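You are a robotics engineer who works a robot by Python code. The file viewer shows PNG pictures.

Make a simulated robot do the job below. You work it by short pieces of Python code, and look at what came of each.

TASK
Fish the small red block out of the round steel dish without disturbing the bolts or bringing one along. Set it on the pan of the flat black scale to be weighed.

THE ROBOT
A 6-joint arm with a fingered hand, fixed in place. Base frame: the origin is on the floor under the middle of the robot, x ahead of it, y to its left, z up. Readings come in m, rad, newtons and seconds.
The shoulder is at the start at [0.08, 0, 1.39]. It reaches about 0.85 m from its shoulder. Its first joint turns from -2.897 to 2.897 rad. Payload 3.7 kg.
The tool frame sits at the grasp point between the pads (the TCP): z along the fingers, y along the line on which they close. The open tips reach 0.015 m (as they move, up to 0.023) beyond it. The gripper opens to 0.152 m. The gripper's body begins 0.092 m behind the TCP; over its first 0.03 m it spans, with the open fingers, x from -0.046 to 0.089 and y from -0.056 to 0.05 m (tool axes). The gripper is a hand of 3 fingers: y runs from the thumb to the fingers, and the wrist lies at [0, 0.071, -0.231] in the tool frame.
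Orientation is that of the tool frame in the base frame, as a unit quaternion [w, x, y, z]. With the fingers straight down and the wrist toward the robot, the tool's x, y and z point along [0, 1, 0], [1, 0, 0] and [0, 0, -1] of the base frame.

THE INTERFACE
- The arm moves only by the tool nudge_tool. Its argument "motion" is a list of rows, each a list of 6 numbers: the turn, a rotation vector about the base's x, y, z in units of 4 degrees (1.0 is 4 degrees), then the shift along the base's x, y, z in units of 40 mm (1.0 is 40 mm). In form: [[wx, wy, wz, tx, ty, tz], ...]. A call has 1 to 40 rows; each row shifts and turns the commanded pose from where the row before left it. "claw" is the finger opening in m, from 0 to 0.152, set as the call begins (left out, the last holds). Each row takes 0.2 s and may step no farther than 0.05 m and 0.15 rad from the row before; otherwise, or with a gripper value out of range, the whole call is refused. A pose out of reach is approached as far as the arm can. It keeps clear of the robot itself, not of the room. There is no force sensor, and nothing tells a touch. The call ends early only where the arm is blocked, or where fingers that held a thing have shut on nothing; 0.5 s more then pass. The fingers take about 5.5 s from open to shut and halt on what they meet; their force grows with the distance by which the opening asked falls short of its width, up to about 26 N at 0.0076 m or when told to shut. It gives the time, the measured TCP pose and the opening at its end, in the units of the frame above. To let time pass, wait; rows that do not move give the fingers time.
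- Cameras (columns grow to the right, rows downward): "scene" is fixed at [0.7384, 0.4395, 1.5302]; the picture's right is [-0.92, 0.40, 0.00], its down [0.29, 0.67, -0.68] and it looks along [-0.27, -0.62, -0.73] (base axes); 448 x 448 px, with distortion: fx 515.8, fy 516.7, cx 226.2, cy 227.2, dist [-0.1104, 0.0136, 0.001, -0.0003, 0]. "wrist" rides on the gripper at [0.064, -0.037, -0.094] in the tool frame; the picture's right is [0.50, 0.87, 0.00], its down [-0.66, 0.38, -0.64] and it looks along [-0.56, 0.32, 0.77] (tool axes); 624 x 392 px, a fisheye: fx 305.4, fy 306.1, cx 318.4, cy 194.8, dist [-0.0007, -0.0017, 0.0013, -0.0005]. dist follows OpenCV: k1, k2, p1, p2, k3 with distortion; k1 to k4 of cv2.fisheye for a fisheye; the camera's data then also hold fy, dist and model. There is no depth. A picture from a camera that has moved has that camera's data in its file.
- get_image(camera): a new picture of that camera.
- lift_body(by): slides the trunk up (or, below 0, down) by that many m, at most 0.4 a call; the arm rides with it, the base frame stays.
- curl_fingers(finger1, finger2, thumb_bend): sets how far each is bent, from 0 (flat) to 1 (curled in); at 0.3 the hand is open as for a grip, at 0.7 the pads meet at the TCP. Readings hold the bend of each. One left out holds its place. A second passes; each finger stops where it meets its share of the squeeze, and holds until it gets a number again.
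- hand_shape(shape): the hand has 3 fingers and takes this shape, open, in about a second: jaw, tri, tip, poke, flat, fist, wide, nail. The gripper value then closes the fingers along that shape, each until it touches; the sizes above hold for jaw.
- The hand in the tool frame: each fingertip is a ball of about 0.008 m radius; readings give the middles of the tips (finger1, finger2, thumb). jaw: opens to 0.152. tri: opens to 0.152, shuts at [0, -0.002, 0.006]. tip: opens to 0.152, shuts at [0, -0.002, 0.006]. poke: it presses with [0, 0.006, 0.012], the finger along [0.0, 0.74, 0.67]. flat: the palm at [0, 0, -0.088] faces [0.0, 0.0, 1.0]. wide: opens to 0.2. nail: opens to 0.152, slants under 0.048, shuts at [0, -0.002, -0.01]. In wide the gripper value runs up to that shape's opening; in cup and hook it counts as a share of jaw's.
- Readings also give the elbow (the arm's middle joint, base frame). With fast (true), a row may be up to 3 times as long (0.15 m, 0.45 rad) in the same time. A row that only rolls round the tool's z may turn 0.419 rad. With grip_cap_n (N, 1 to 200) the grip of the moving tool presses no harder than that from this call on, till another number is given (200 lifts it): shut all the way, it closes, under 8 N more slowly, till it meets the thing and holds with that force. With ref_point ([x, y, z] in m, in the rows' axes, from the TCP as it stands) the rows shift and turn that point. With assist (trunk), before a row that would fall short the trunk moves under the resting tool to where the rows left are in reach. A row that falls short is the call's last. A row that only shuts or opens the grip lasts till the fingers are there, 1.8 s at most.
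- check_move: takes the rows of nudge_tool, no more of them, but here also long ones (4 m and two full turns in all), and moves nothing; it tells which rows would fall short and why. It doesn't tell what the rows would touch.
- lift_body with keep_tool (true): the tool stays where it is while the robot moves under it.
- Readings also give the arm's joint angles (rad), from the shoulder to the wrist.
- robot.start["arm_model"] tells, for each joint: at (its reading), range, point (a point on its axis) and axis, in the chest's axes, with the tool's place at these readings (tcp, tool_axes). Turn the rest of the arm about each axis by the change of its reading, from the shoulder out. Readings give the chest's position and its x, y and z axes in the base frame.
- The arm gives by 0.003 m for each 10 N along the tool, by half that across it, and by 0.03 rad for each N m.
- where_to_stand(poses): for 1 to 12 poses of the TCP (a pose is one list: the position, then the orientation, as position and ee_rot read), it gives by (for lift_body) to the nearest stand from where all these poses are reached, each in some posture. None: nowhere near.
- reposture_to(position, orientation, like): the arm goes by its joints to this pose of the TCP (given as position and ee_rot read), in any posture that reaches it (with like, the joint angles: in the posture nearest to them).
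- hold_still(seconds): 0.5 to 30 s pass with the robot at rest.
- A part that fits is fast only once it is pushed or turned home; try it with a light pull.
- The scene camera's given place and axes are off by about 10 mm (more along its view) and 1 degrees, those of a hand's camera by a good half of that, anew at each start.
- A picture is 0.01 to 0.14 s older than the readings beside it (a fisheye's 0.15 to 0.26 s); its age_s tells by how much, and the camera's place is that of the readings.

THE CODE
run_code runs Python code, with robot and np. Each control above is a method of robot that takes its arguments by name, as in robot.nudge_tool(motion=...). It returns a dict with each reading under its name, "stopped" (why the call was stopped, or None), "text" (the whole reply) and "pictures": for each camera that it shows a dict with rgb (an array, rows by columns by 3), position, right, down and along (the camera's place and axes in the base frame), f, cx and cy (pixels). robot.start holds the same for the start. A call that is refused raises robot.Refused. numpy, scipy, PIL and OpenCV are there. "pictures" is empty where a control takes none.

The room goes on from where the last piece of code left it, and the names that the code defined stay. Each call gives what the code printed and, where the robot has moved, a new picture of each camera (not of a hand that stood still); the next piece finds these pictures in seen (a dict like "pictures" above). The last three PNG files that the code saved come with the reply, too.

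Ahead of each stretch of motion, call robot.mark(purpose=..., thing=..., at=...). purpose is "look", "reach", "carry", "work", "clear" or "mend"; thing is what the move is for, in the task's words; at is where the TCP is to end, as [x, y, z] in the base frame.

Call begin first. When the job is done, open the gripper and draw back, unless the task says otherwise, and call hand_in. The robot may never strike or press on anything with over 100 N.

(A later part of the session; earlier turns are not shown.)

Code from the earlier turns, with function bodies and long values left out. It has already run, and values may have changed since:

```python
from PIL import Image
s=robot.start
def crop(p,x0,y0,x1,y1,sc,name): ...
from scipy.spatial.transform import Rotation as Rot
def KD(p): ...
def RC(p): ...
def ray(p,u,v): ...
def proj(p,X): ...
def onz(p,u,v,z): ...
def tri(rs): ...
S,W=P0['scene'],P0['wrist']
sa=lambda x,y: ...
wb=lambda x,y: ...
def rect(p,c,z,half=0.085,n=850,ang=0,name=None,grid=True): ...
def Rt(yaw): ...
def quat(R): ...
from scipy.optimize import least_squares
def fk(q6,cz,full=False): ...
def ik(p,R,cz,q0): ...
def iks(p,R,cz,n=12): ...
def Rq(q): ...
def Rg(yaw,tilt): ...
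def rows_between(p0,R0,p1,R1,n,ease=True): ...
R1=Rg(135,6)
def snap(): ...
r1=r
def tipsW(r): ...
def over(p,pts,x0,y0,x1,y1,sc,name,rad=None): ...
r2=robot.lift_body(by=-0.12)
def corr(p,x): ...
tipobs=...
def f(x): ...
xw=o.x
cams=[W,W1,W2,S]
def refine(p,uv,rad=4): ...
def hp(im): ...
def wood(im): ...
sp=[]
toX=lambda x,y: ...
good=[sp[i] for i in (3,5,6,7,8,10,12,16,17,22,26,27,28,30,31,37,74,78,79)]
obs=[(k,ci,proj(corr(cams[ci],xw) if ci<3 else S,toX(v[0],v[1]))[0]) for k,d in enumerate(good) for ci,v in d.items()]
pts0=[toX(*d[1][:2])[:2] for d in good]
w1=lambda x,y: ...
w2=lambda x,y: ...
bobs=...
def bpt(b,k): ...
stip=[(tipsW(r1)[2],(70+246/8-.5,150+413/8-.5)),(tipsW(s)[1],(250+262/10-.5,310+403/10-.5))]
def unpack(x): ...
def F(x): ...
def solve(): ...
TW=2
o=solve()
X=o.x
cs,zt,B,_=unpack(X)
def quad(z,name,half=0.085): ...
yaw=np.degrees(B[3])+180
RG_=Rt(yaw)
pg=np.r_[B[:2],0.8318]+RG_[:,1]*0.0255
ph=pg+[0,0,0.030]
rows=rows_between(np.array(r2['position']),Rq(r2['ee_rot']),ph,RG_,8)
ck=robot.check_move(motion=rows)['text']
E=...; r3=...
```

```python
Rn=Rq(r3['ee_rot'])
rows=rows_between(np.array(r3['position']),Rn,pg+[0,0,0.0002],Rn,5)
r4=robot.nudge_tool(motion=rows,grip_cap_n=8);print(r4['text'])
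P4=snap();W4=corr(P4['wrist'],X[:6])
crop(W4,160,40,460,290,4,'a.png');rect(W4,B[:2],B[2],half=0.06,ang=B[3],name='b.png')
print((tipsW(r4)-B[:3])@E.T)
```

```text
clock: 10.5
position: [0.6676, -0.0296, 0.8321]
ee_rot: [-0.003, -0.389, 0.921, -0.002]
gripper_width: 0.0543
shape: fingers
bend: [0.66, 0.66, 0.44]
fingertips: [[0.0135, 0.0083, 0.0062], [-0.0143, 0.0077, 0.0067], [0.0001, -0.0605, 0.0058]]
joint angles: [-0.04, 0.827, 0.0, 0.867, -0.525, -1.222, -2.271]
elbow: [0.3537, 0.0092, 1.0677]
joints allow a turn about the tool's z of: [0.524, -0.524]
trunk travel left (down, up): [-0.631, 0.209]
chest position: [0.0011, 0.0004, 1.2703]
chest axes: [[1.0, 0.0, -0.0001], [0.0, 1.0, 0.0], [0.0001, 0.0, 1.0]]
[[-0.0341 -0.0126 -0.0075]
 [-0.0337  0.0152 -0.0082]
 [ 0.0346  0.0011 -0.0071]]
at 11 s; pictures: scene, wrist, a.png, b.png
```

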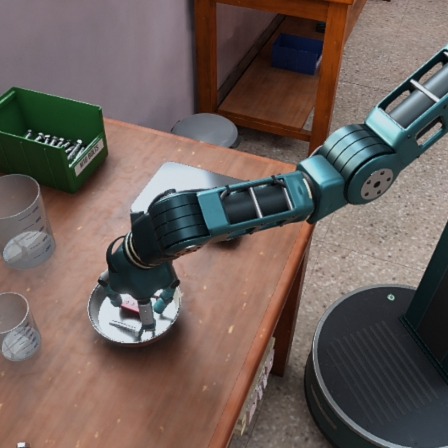

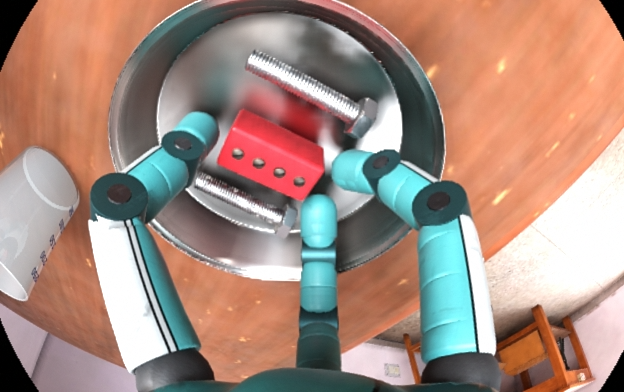

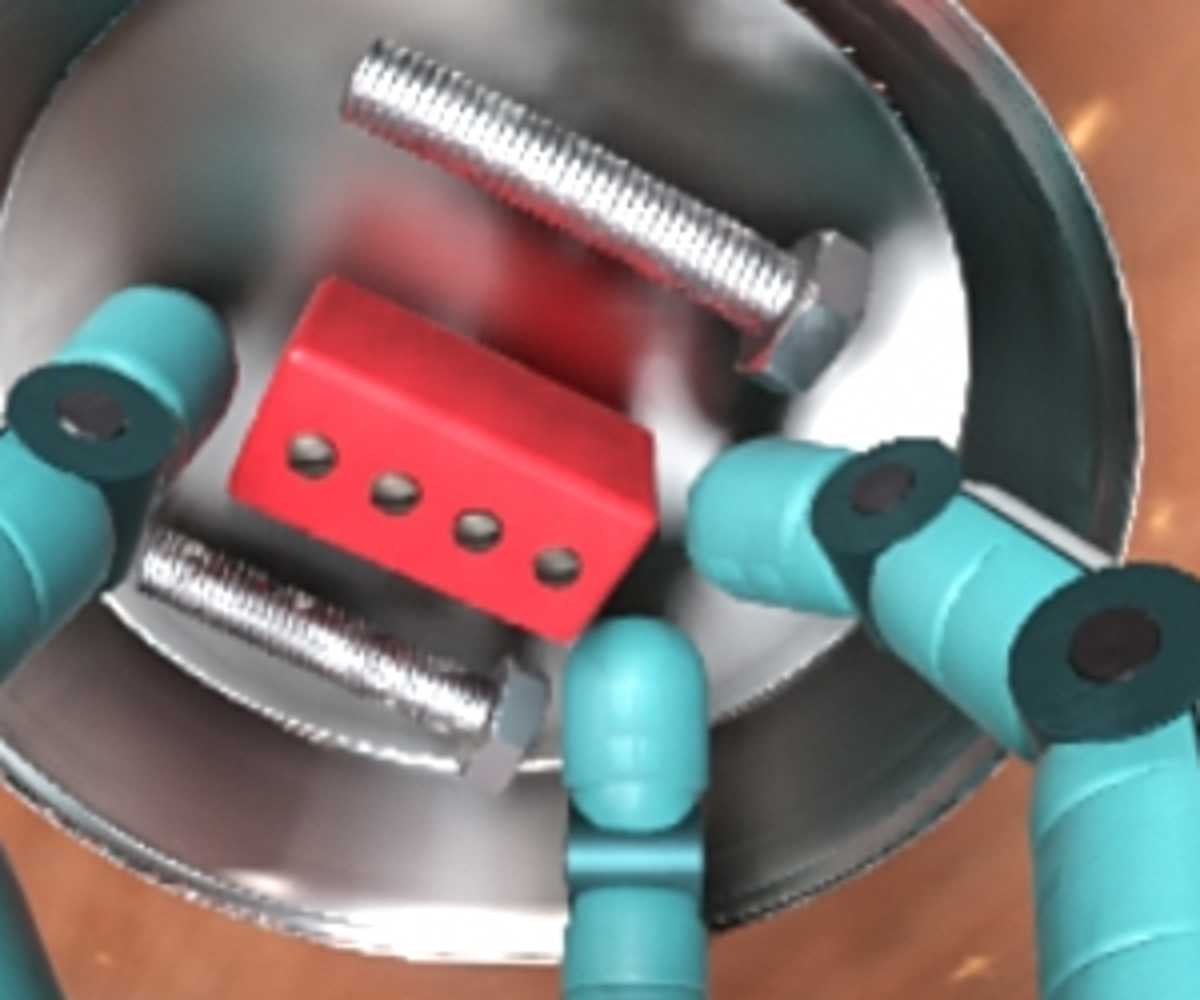

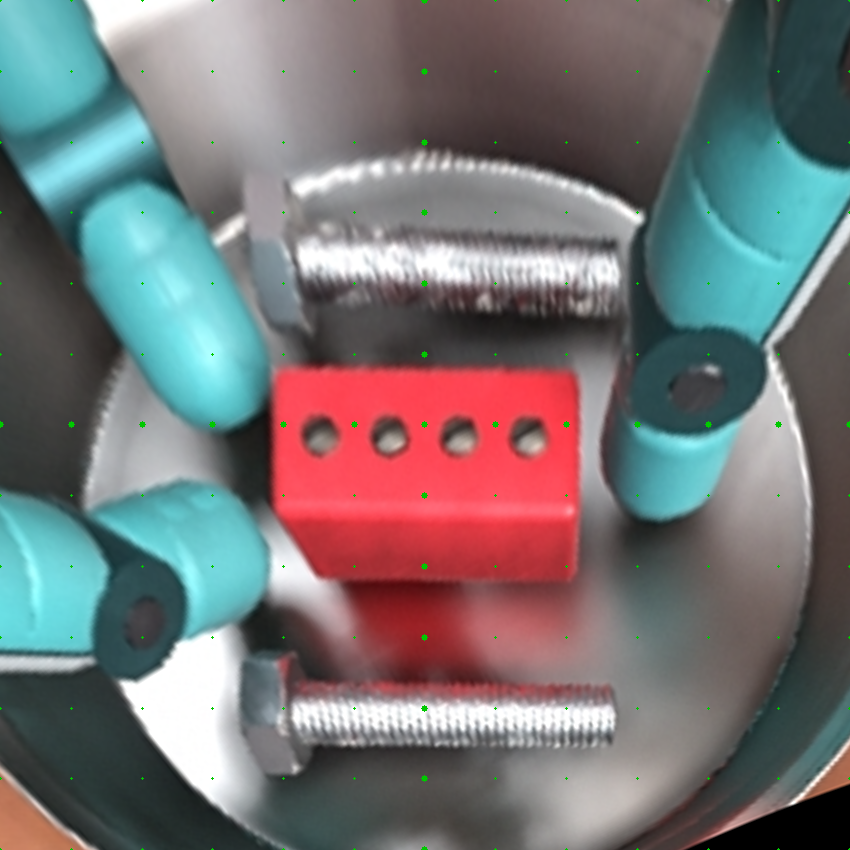

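```python
r5=robot.curl_fingers(finger1=0.7,finger2=0.7,thumb_bend=0.62);print(r5['text'])
P5=snap();W5=corr(P5['wrist'],X[:6])
crop(W5,160,40,460,290,4,'a.png');rect(W5,B[:2],B[2],half=0.06,ang=B[3],name='b.png')
print((tipsW(r5)-B[:3])@E.T)
```

```text
clock: 11.8
position: [0.668, -0.0292, 0.8335]
ee_rot: [-0.002, -0.389, 0.921, -0.003]
gripper_width: 0.0443
shape: fingers
bend: [0.67, 0.67, 0.49]
fingertips: [[0.0116, 0.0059, 0.0074], [-0.0112, 0.0054, 0.0077], [0.0002, -0.0524, 0.0068]]
joint angles: [-0.04, 0.827, 0.0, 0.871, -0.525, -1.223, -2.271]
elbow: [0.3557, 0.0136, 1.0632]
trunk travel left (down, up): [-0.631, 0.209]
chest position: [0.0008, 0.0006, 1.2704]
chest axes: [[1.0, 0.0, 0.0002], [0.0, 1.0, -0.0001], [-0.0002, 0.0001, 1.0]]
[[-0.0317 -0.0101 -0.0073]
 [-0.0313  0.0127 -0.0077]
 [ 0.0265  0.0016 -0.0065]]
at 12 s; pictures: scene, wrist, a.png, b.png
```

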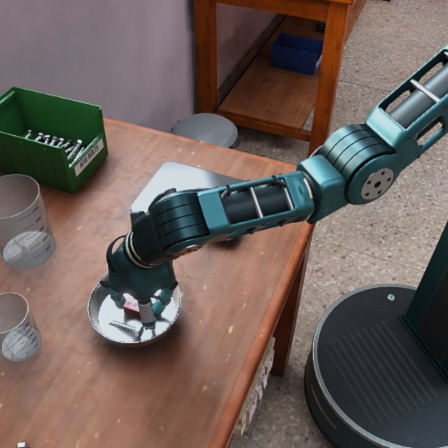

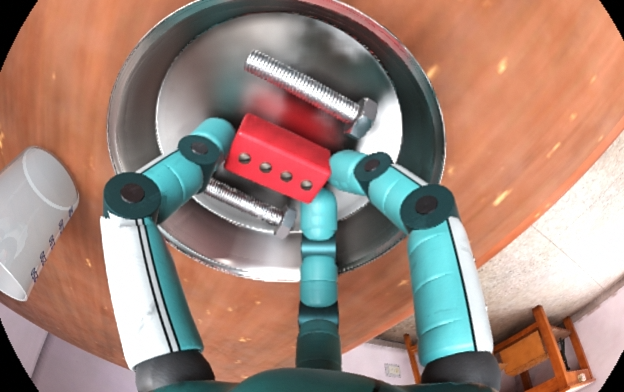

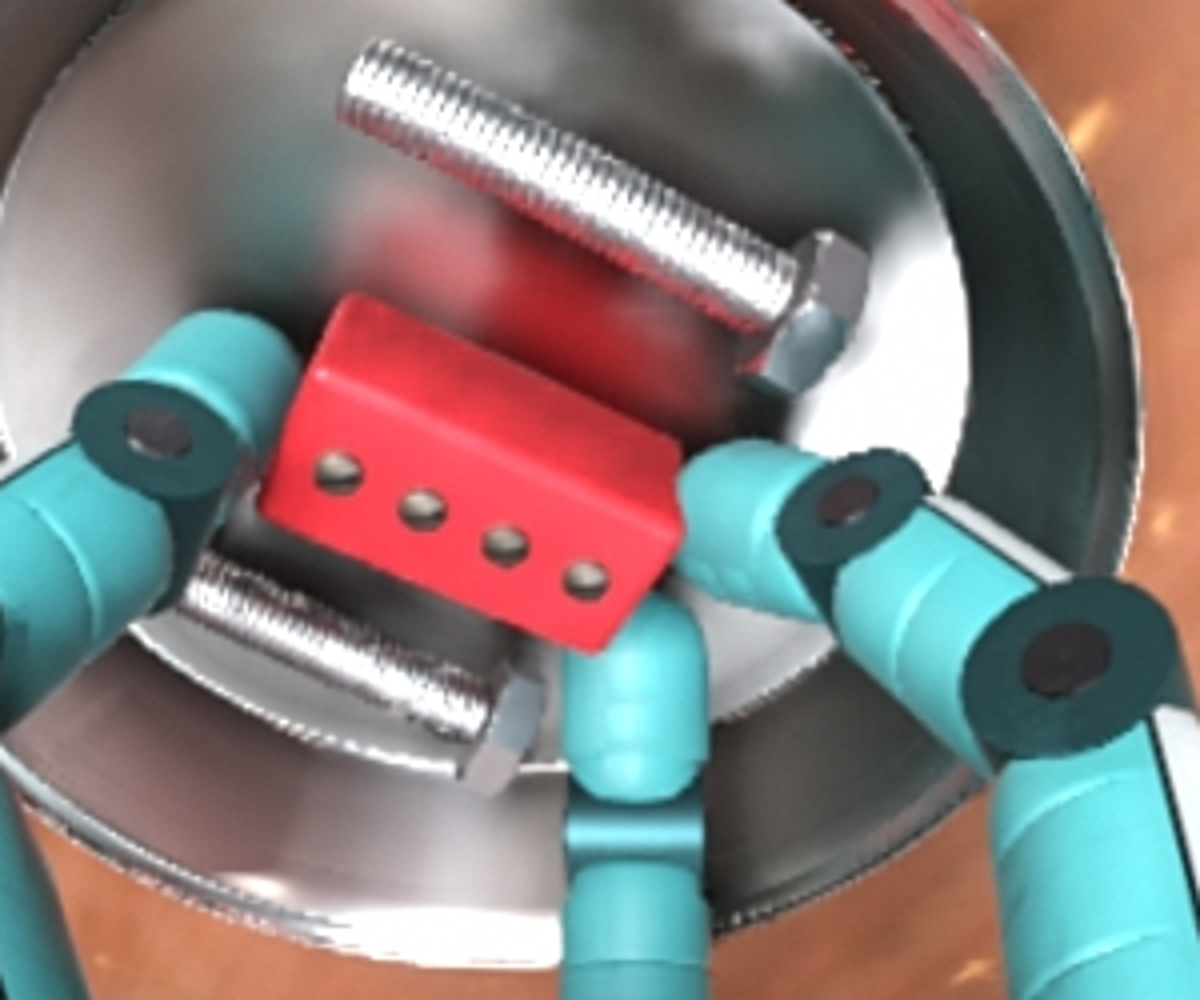

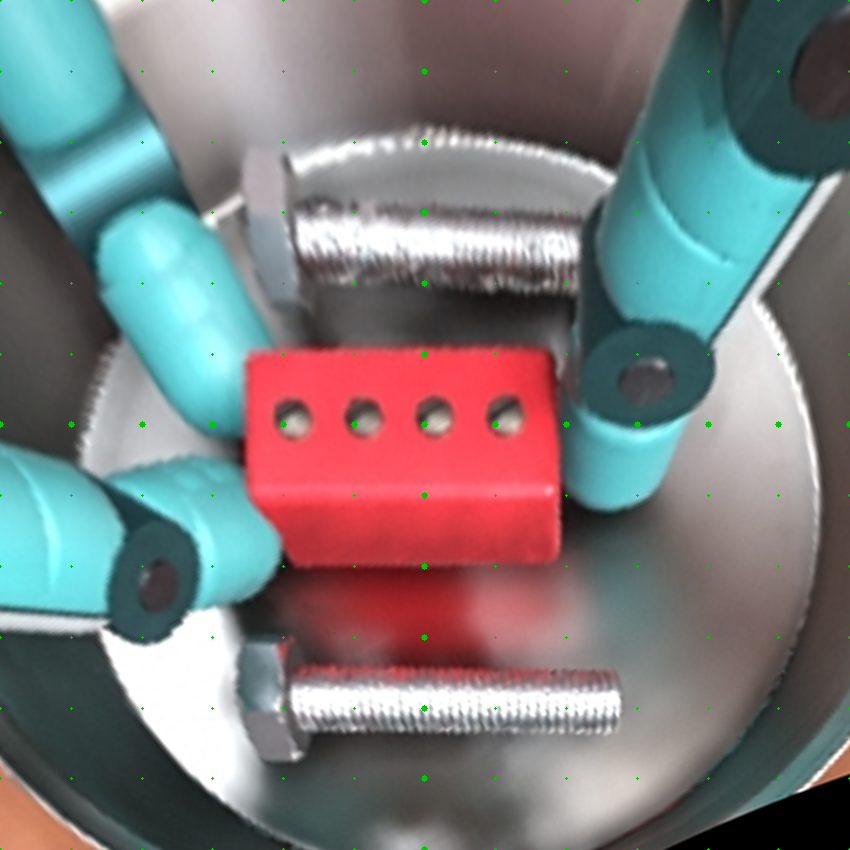

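```python
Sc=cs[3];W0c=cs[0]
ss=lambda x,y:(120+x/6-.5,145+y/6-.5); ws=lambda x,y:(60+x/5-.5,150+y/5-.5)
print(tri([ray(Sc,*ss(668,590)),ray(W0c,*ws(628,515))]))
print(tri([ray(Sc,*ss(52,398)),ray(W0c,*ws(895,802))]))
ims=[]
for z in (0.815,0.825):
    cc=np.mean([onz(Sc,*ss(*q),z) for q in [(668,590),(52,398),(278,88),(848,238)]],0);print(cc)
    ims.append(np.hstack([rect(p,cc,z,half=0.13,n=600,ang=B[3]) for p in (Sc,W0c)]))
Image.fromarray(np.vstack(ims)).save('a.png')
```

```text
(array([ 0.4824, -0.1278,  0.8113]), [np.float64(0.001169102057879233), np.float64(0.0011691020578793042)])
(array([ 0.6364, -0.2753,  0.815 ]), [np.float64(0.0009642598937772339), np.float64(0.0009642598937769387)])
[ 0.5015 -0.2604  0.815 ]
[ 0.5048 -0.2505  0.825 ]
at 12 s; pictures: a.png
```

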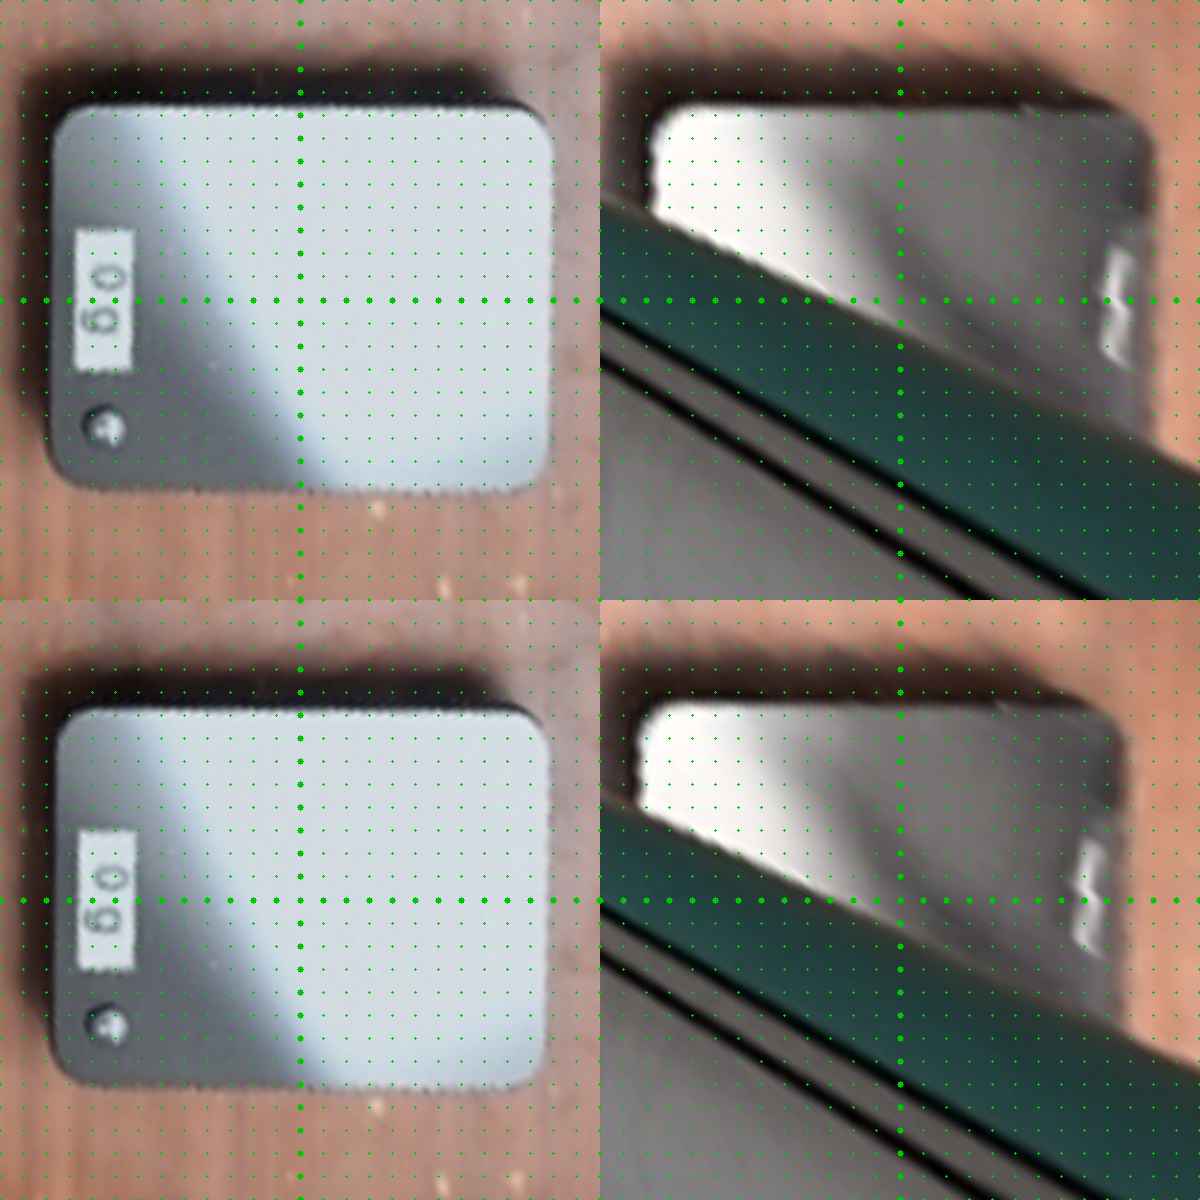

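```python
Rp=Rt(120);pp=np.array([0.512,-0.271,0.8345])+0.0225*Rp[:,1]
robot.mark(purpose="carry",thing="small red block",at=list(pp))
rows=rows_between(np.zeros(3),Rn,[0,0,0.06],Rn,8)
r6=robot.nudge_tool(motion=rows);print(r6['text'])
P6=snap();W6=corr(P6['wrist'],X[:6])
crop(W6,160,40,460,290,4,'a.png')
```

```text
clock: 13.6
position: [0.669, -0.0289, 0.8925]
ee_rot: [-0.003, -0.389, 0.921, -0.002]
gripper_width: 0.044
shape: fingers
bend: [0.67, 0.67, 0.49]
fingertips: [[0.0116, 0.0059, 0.0074], [-0.0112, 0.0054, 0.0077], [0.0002, -0.0524, 0.0068]]
joint angles: [-0.04, 0.85, 0.0, 1.047, -0.497, -1.398, -2.372]
elbow: [0.359, 0.0101, 1.0727]
joints allow a turn about the tool's z of: [0.698, -0.524]
trunk travel left (down, up): [-0.631, 0.209]
chest position: [0.0011, 0.0005, 1.2703]
chest axes: [[1.0, 0.0, -0.0001], [0.0, 1.0, 0.0], [0.0001, 0.0, 1.0]]
at 14 s; pictures: scene, wrist, a.png
```

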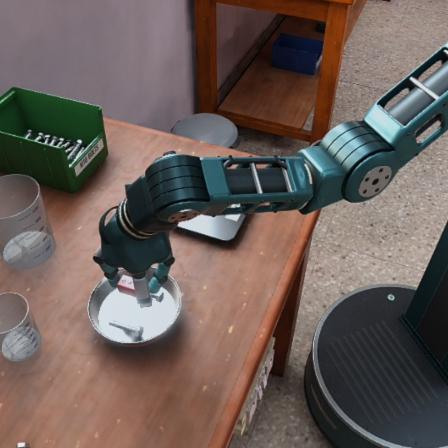

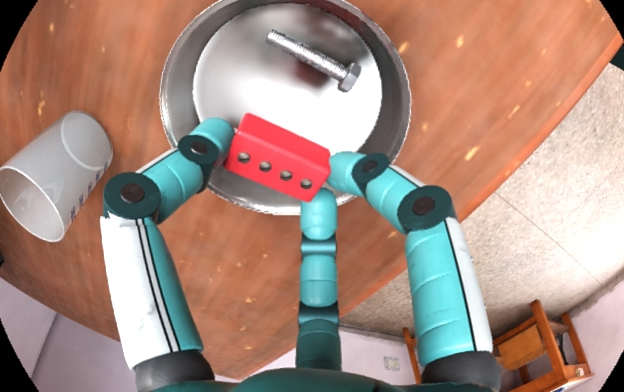

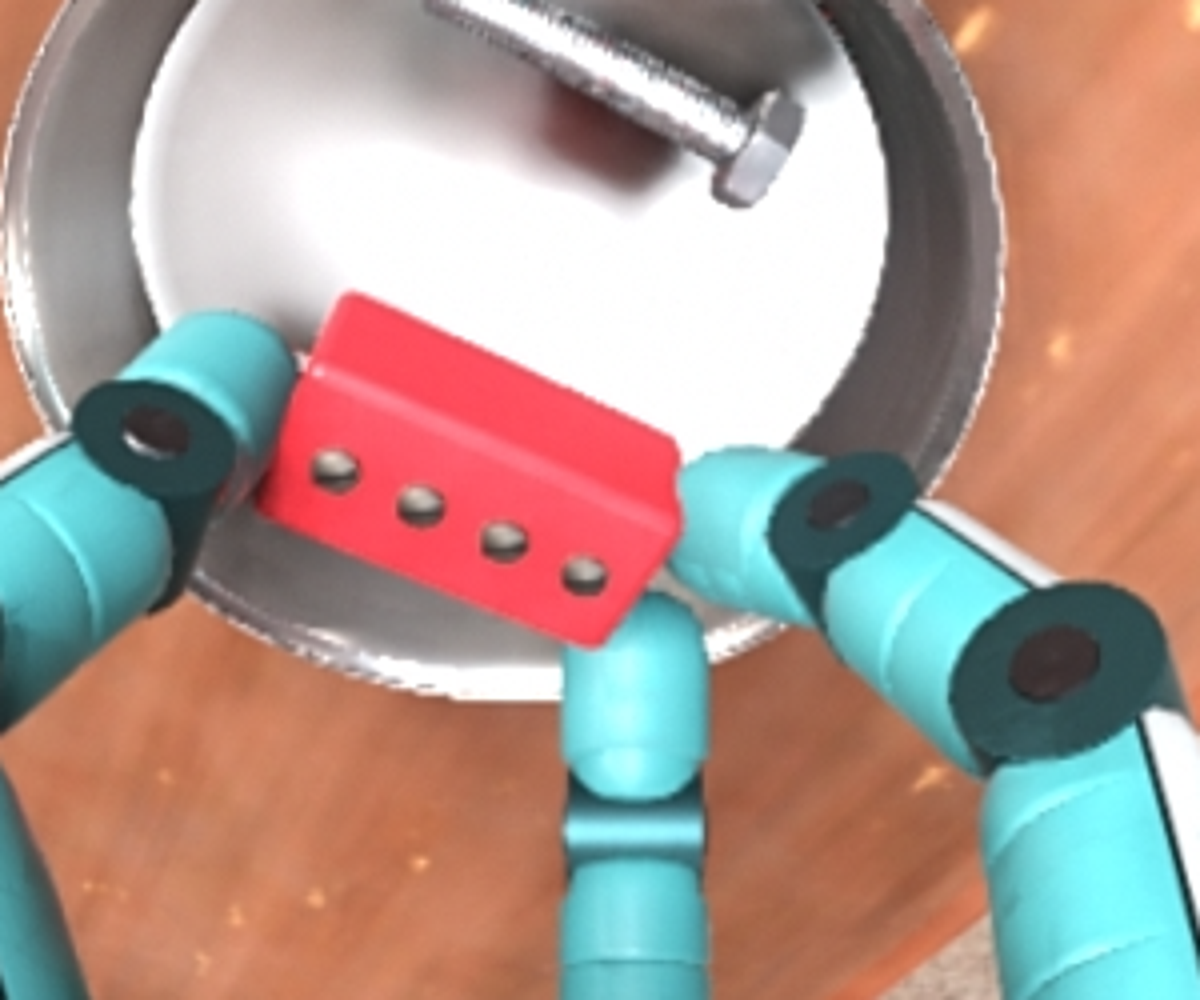

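```python
pa=np.array([0.6683,-0.0292,0.8927]);pb=pp+[0,0,0.020]
n=16;t=np.linspace(0,1,n+1);sm=t*t*(3-2*t)
w=Rot.from_matrix(Rp@Rn.T).as_rotvec()
path=pa+np.outer(sm,pb-pa);path[:,2]=pa[2]+(pb[2]-pa[2])*sm**3+0.04*sm*(1-sm)
rows=[list(np.r_[np.degrees(w*k)/4,d/0.04]) for k,d in zip(np.diff(sm),np.diff(path,axis=0))]
ck=robot.check_move(motion=rows)['text'];print(ck)
if 'every row is in reach' in ck:
    r7=robot.nudge_tool(motion=rows);print(r7['text'],pb)
    P7=snap();W7=corr(P7['wrist'],X[:6])
    crop(W7,0,0,624,392,2,'a.png')
    ims=[]
    for z in (0.815,0.820):
        cc=np.mean([onz(Sc,*ss(*q),z) for q in [(668,590),(52,398),(278,88),(848,238)]],0)
        ims.append(np.hstack([rect(p,cc,z,half=0.13,n=600,ang=B[3]) for p in (Sc,W7)]))
    Image.fromarray(np.vstack(ims)).save('b.png')
```

```text
every row is in reach
fingertips at the last pose, as now bent (base frame): [[0.488, -0.252, 0.846], [0.507, -0.241, 0.846], [0.527, -0.297, 0.847]]
clock: 17.1
position: [0.5001, -0.2513, 0.8553]
ee_rot: [-0.001, -0.258, 0.966, -0.001]
gripper_width: 0.0441
shape: fingers
bend: [0.67, 0.67, 0.49]
fingertips: [[0.0116, 0.0059, 0.0074], [-0.0112, 0.0054, 0.0077], [0.0002, -0.0524, 0.0068]]
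joint angles: [0.459, 0.471, 0.0, 1.63, -0.367, -1.503, -2.641]
elbow: [0.2452, -0.0842, 0.9837]
joints allow a turn about the tool's z of: [1.047, -0.349]
trunk travel left (down, up): [-0.631, 0.209]
chest position: [0.0011, 0.0004, 1.2703]
chest axes: [[1.0, 0.0, -0.0001], [0.0, 1.0, 0.0], [0.0001, 0.0, 1.0]] [ 0.5008 -0.2515  0.8545]
at 17 s; pictures: scene, wrist, a.png, b.png
```

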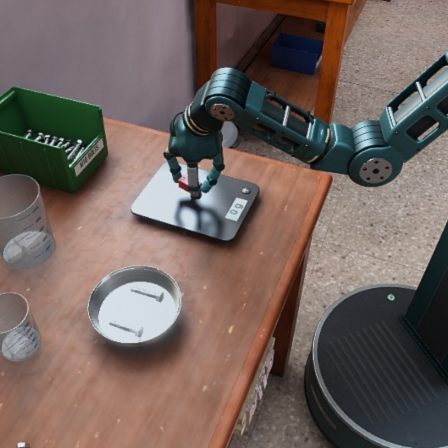

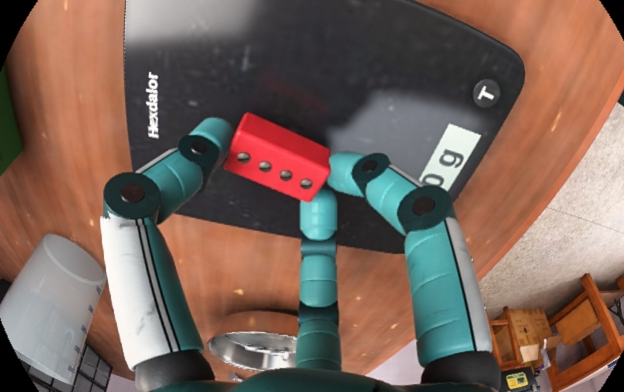

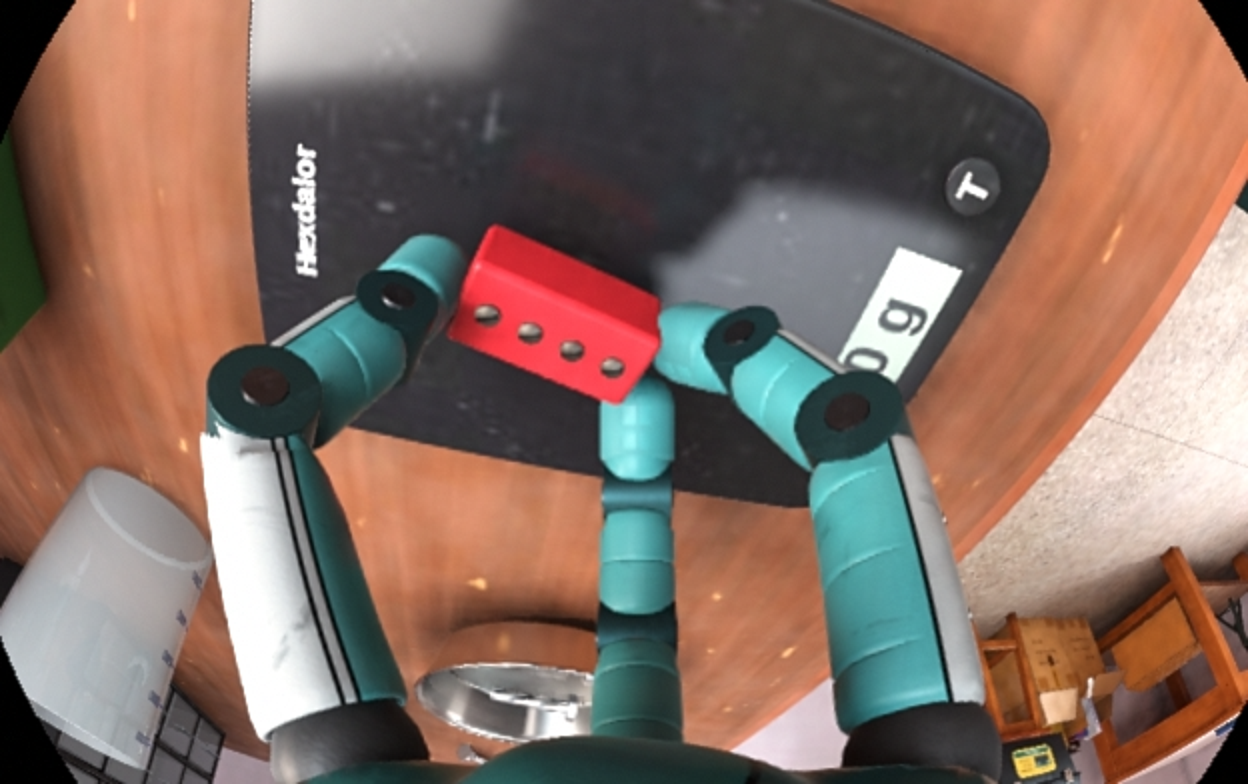

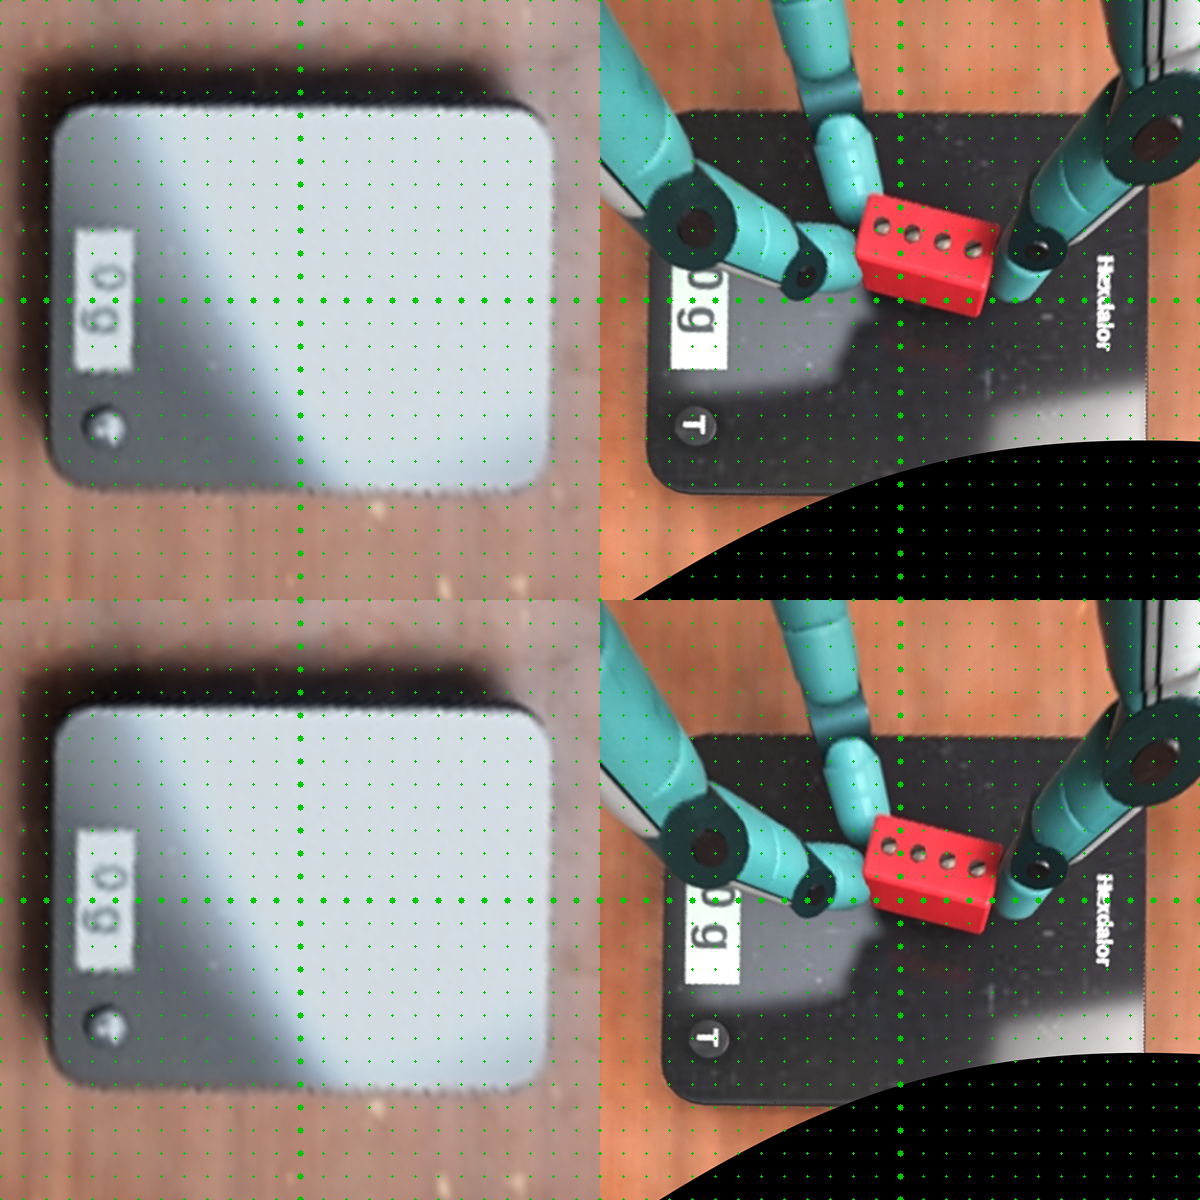

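```python
r8=robot.nudge_tool(motion=rows_between(np.zeros(3),Rp,[0,0,-0.0212],Rp,6));print(r8['text'])
P8=snap();crop(P8['wrist'],0,0,624,392,2,'a.png');crop(P8['scene'],120,145,280,255,6,'b.png')
```

```text
clock: 18.8
position: [0.4993, -0.2522, 0.8352]
ee_rot: [0.002, -0.259, 0.966, 0.0]
gripper_width: 0.0435
shape: fingers
bend: [0.68, 0.68, 0.49]
fingertips: [[0.0099, 0.0066, 0.0082], [-0.0101, 0.0067, 0.0063], [0.0002, -0.0524, 0.0068]]
joint angles: [0.463, 0.45, 0.0, 1.588, -0.363, -1.436, -2.618]
elbow: [0.2413, -0.082, 0.9771]
joints allow a turn about the tool's z of: [1.222, -0.349]
trunk travel left (down, up): [-0.631, 0.209]
chest position: [0.0004, 0.0006, 1.2704]
chest axes: [[1.0, 0.0, 0.0006], [0.0, 1.0, -0.0001], [-0.0006, 0.0001, 1.0]]
at 19 s; pictures: scene, wrist, a.png, b.png
```

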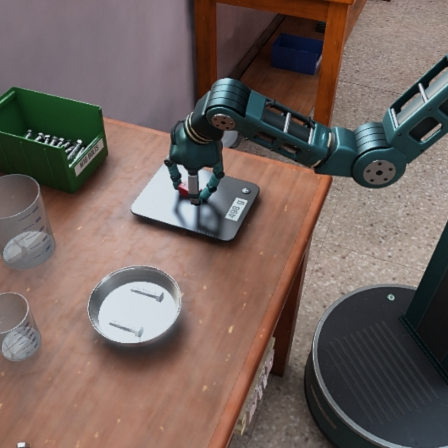

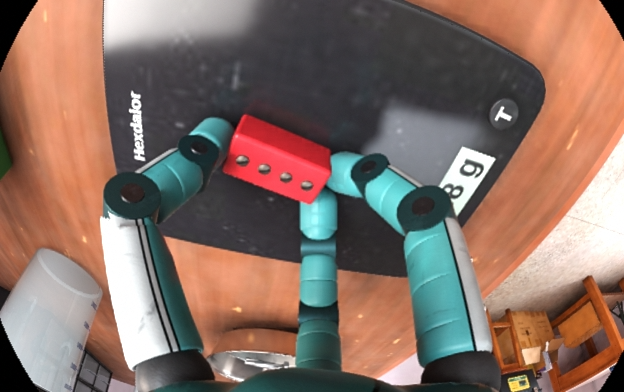

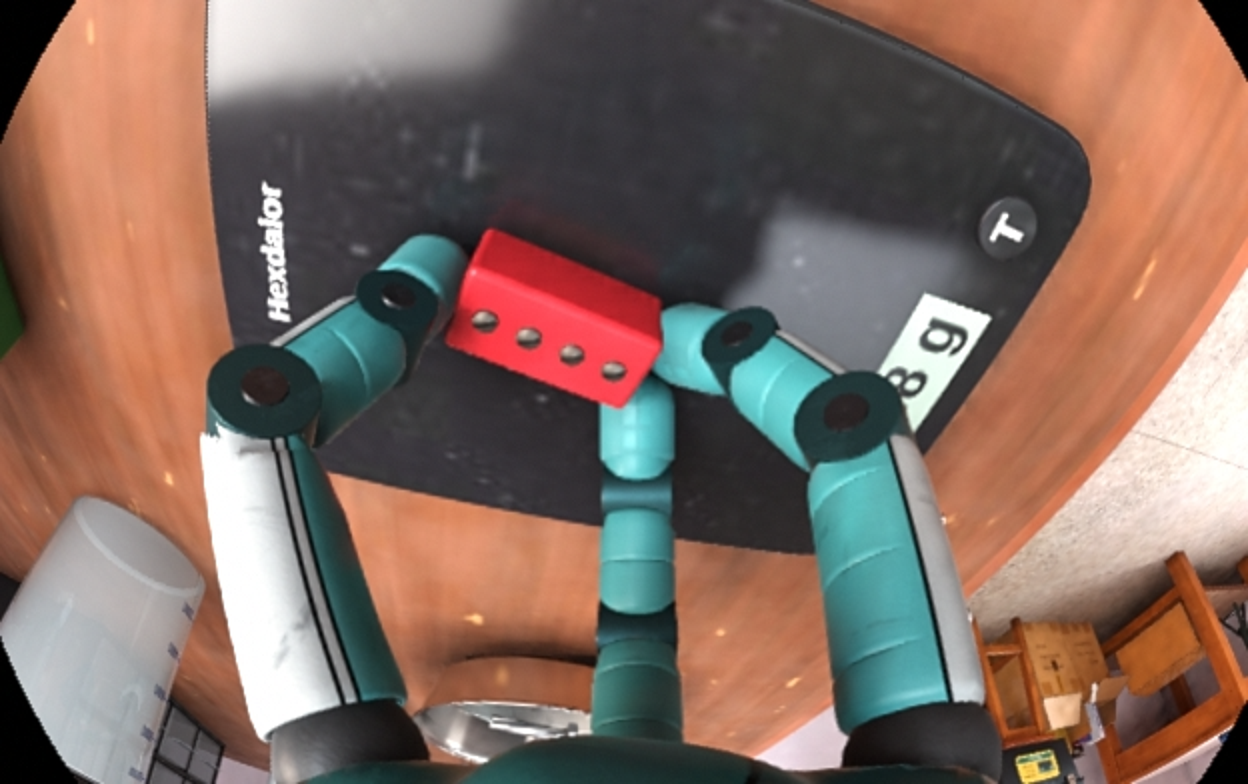

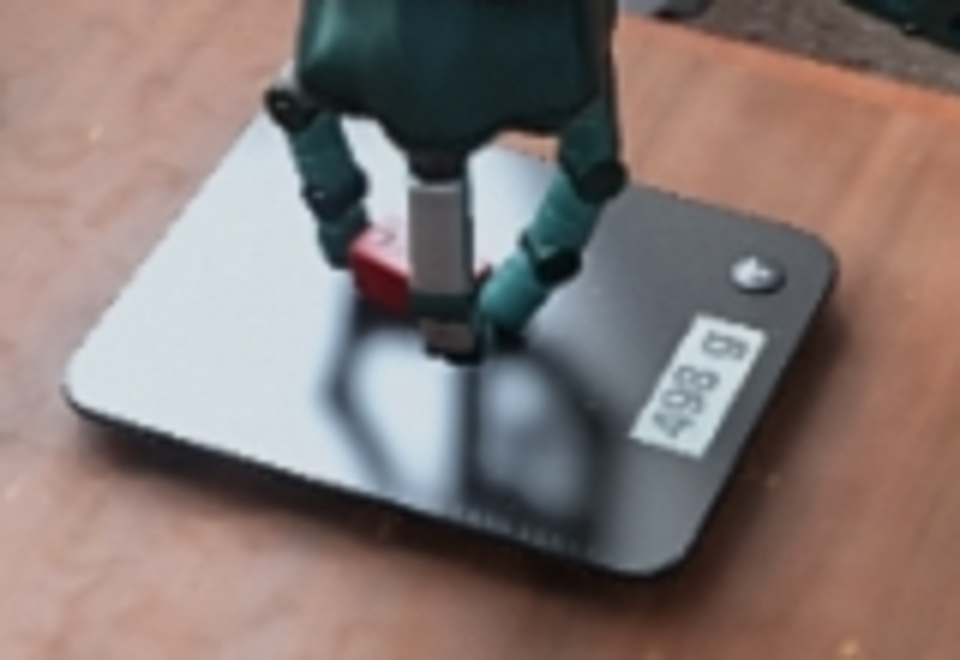

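```python
robot.mark(purpose="clear",thing="small red block",at=[0.5,-0.252,0.965])
rows=rows_between(np.zeros(3),Rp,[0,0,0.13],Rp,10)
print(robot.check_move(motion=rows)['text'])
r9=robot.curl_fingers(finger1=0.3,finger2=0.3,thumb_bend=0.3);print(r9['bend'],r9['fingertips'])
if r9['gripper_width']>0.06:
    r10=robot.nudge_tool(motion=rows);print(r10['text'])
P9=snap();crop(P9['wrist'],0,0,624,392,2,'a.png');crop(P9['scene'],120,145,280,255,6,'b.png')
im=np.hstack([S['rgb'][255:355,80:190],P9['scene']['rgb'][255:355,80:190]])
Image.fromarray(im).resize((1320,600),Image.BICUBIC).save('c.png')
```

```text
every row is in reach
fingertips at the last pose, as now bent (base frame): [[0.489, -0.252, 0.955], [0.506, -0.242, 0.956], [0.527, -0.297, 0.956]]
[0.65, 0.64, 0.46] [[0.0146, 0.0084, 0.0082], [-0.015, 0.0089, 0.009], [-0.0004, -0.0641, 0.0069]]
at 20 s; pictures: scene, wrist, a.png, b.png, c.png
```

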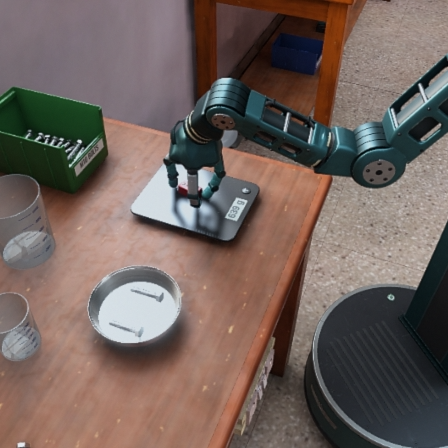

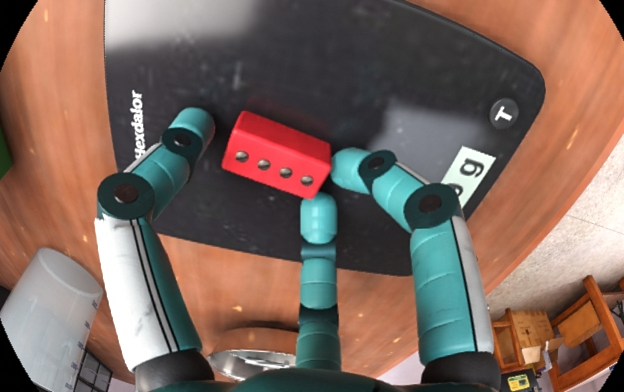

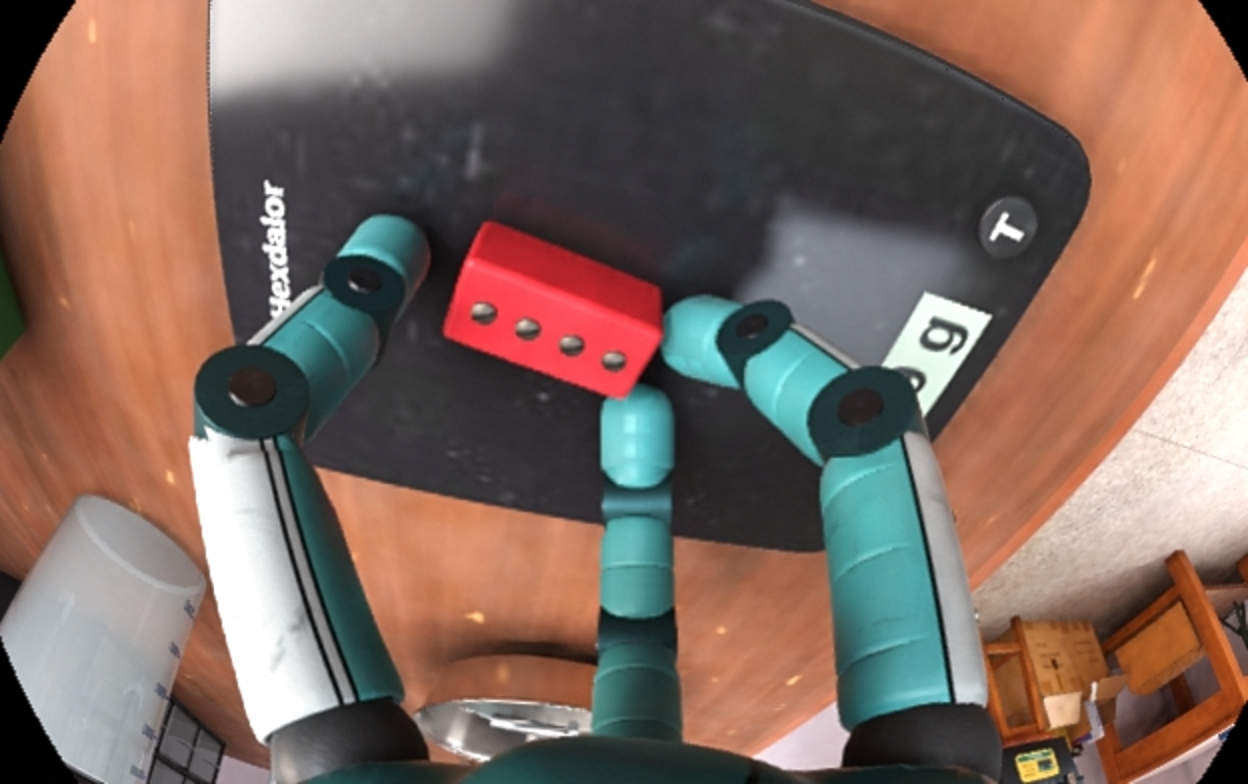

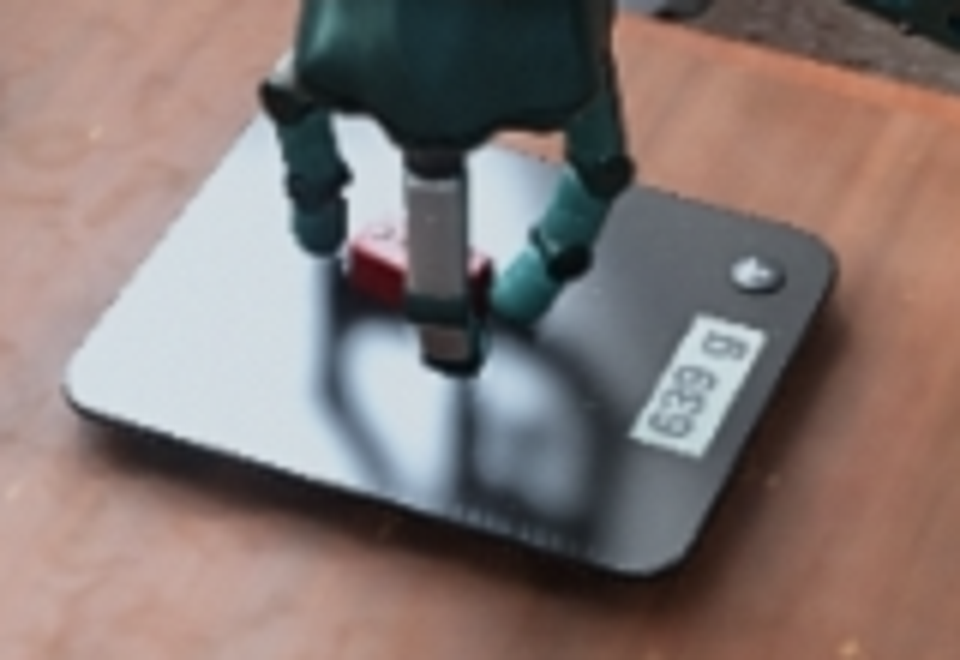

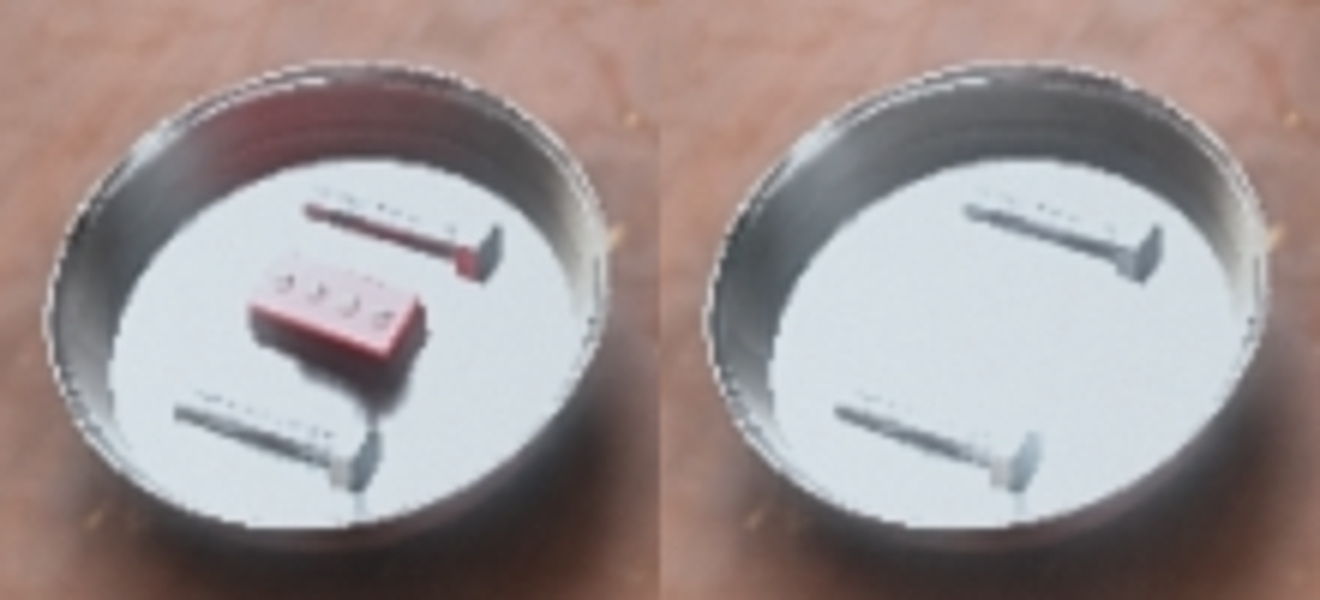

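```python
r10=robot.nudge_tool(motion=[[0,0,0,0,0,d/0.04] for d in (0.004,0.008,0.012,0.016)]);print(r10['bend'],r10['stopped'])
r11=robot.nudge_tool(motion=[[0,0,0,0,0,d/0.04] for d in (0.012,0.014,0.014,0.014,0.012,0.01,0.008,0.004,0.002)],claw=0.152);print(r11['text'])
P9=snap();crop(P9['wrist'],0,0,624,392,2,'a.png');crop(P9['scene'],120,145,280,255,6,'b.png')
```

```text
[0.54, 0.53, 0.46] None
clock: 23.3
position: [0.5008, -0.2514, 0.963]
ee_rot: [0.002, -0.258, 0.966, 0.003]
gripper_width: 0.1517
shape: jaw
bend: [0.29, 0.3, 0.3]
fingertips: [[0.0746, 0.0418, 0.0061], [-0.073, 0.0419, 0.0055], [-0.0003, -0.0833, 0.0053]]
joint angles: [0.463, 0.644, 0.0, 1.784, -0.368, -1.805, -2.756]
elbow: [0.29, -0.1027, 1.0205]
joints allow a turn about the tool's z of: [0.698, -0.349]
trunk travel left (down, up): [-0.631, 0.209]
chest position: [0.001, 0.0004, 1.2703]
chest axes: [[1.0, 0.0, 0.0], [0.0, 1.0, 0.0001], [0.0, -0.0001, 1.0]]
at 23 s; pictures: scene, wrist, a.png, b.png
```

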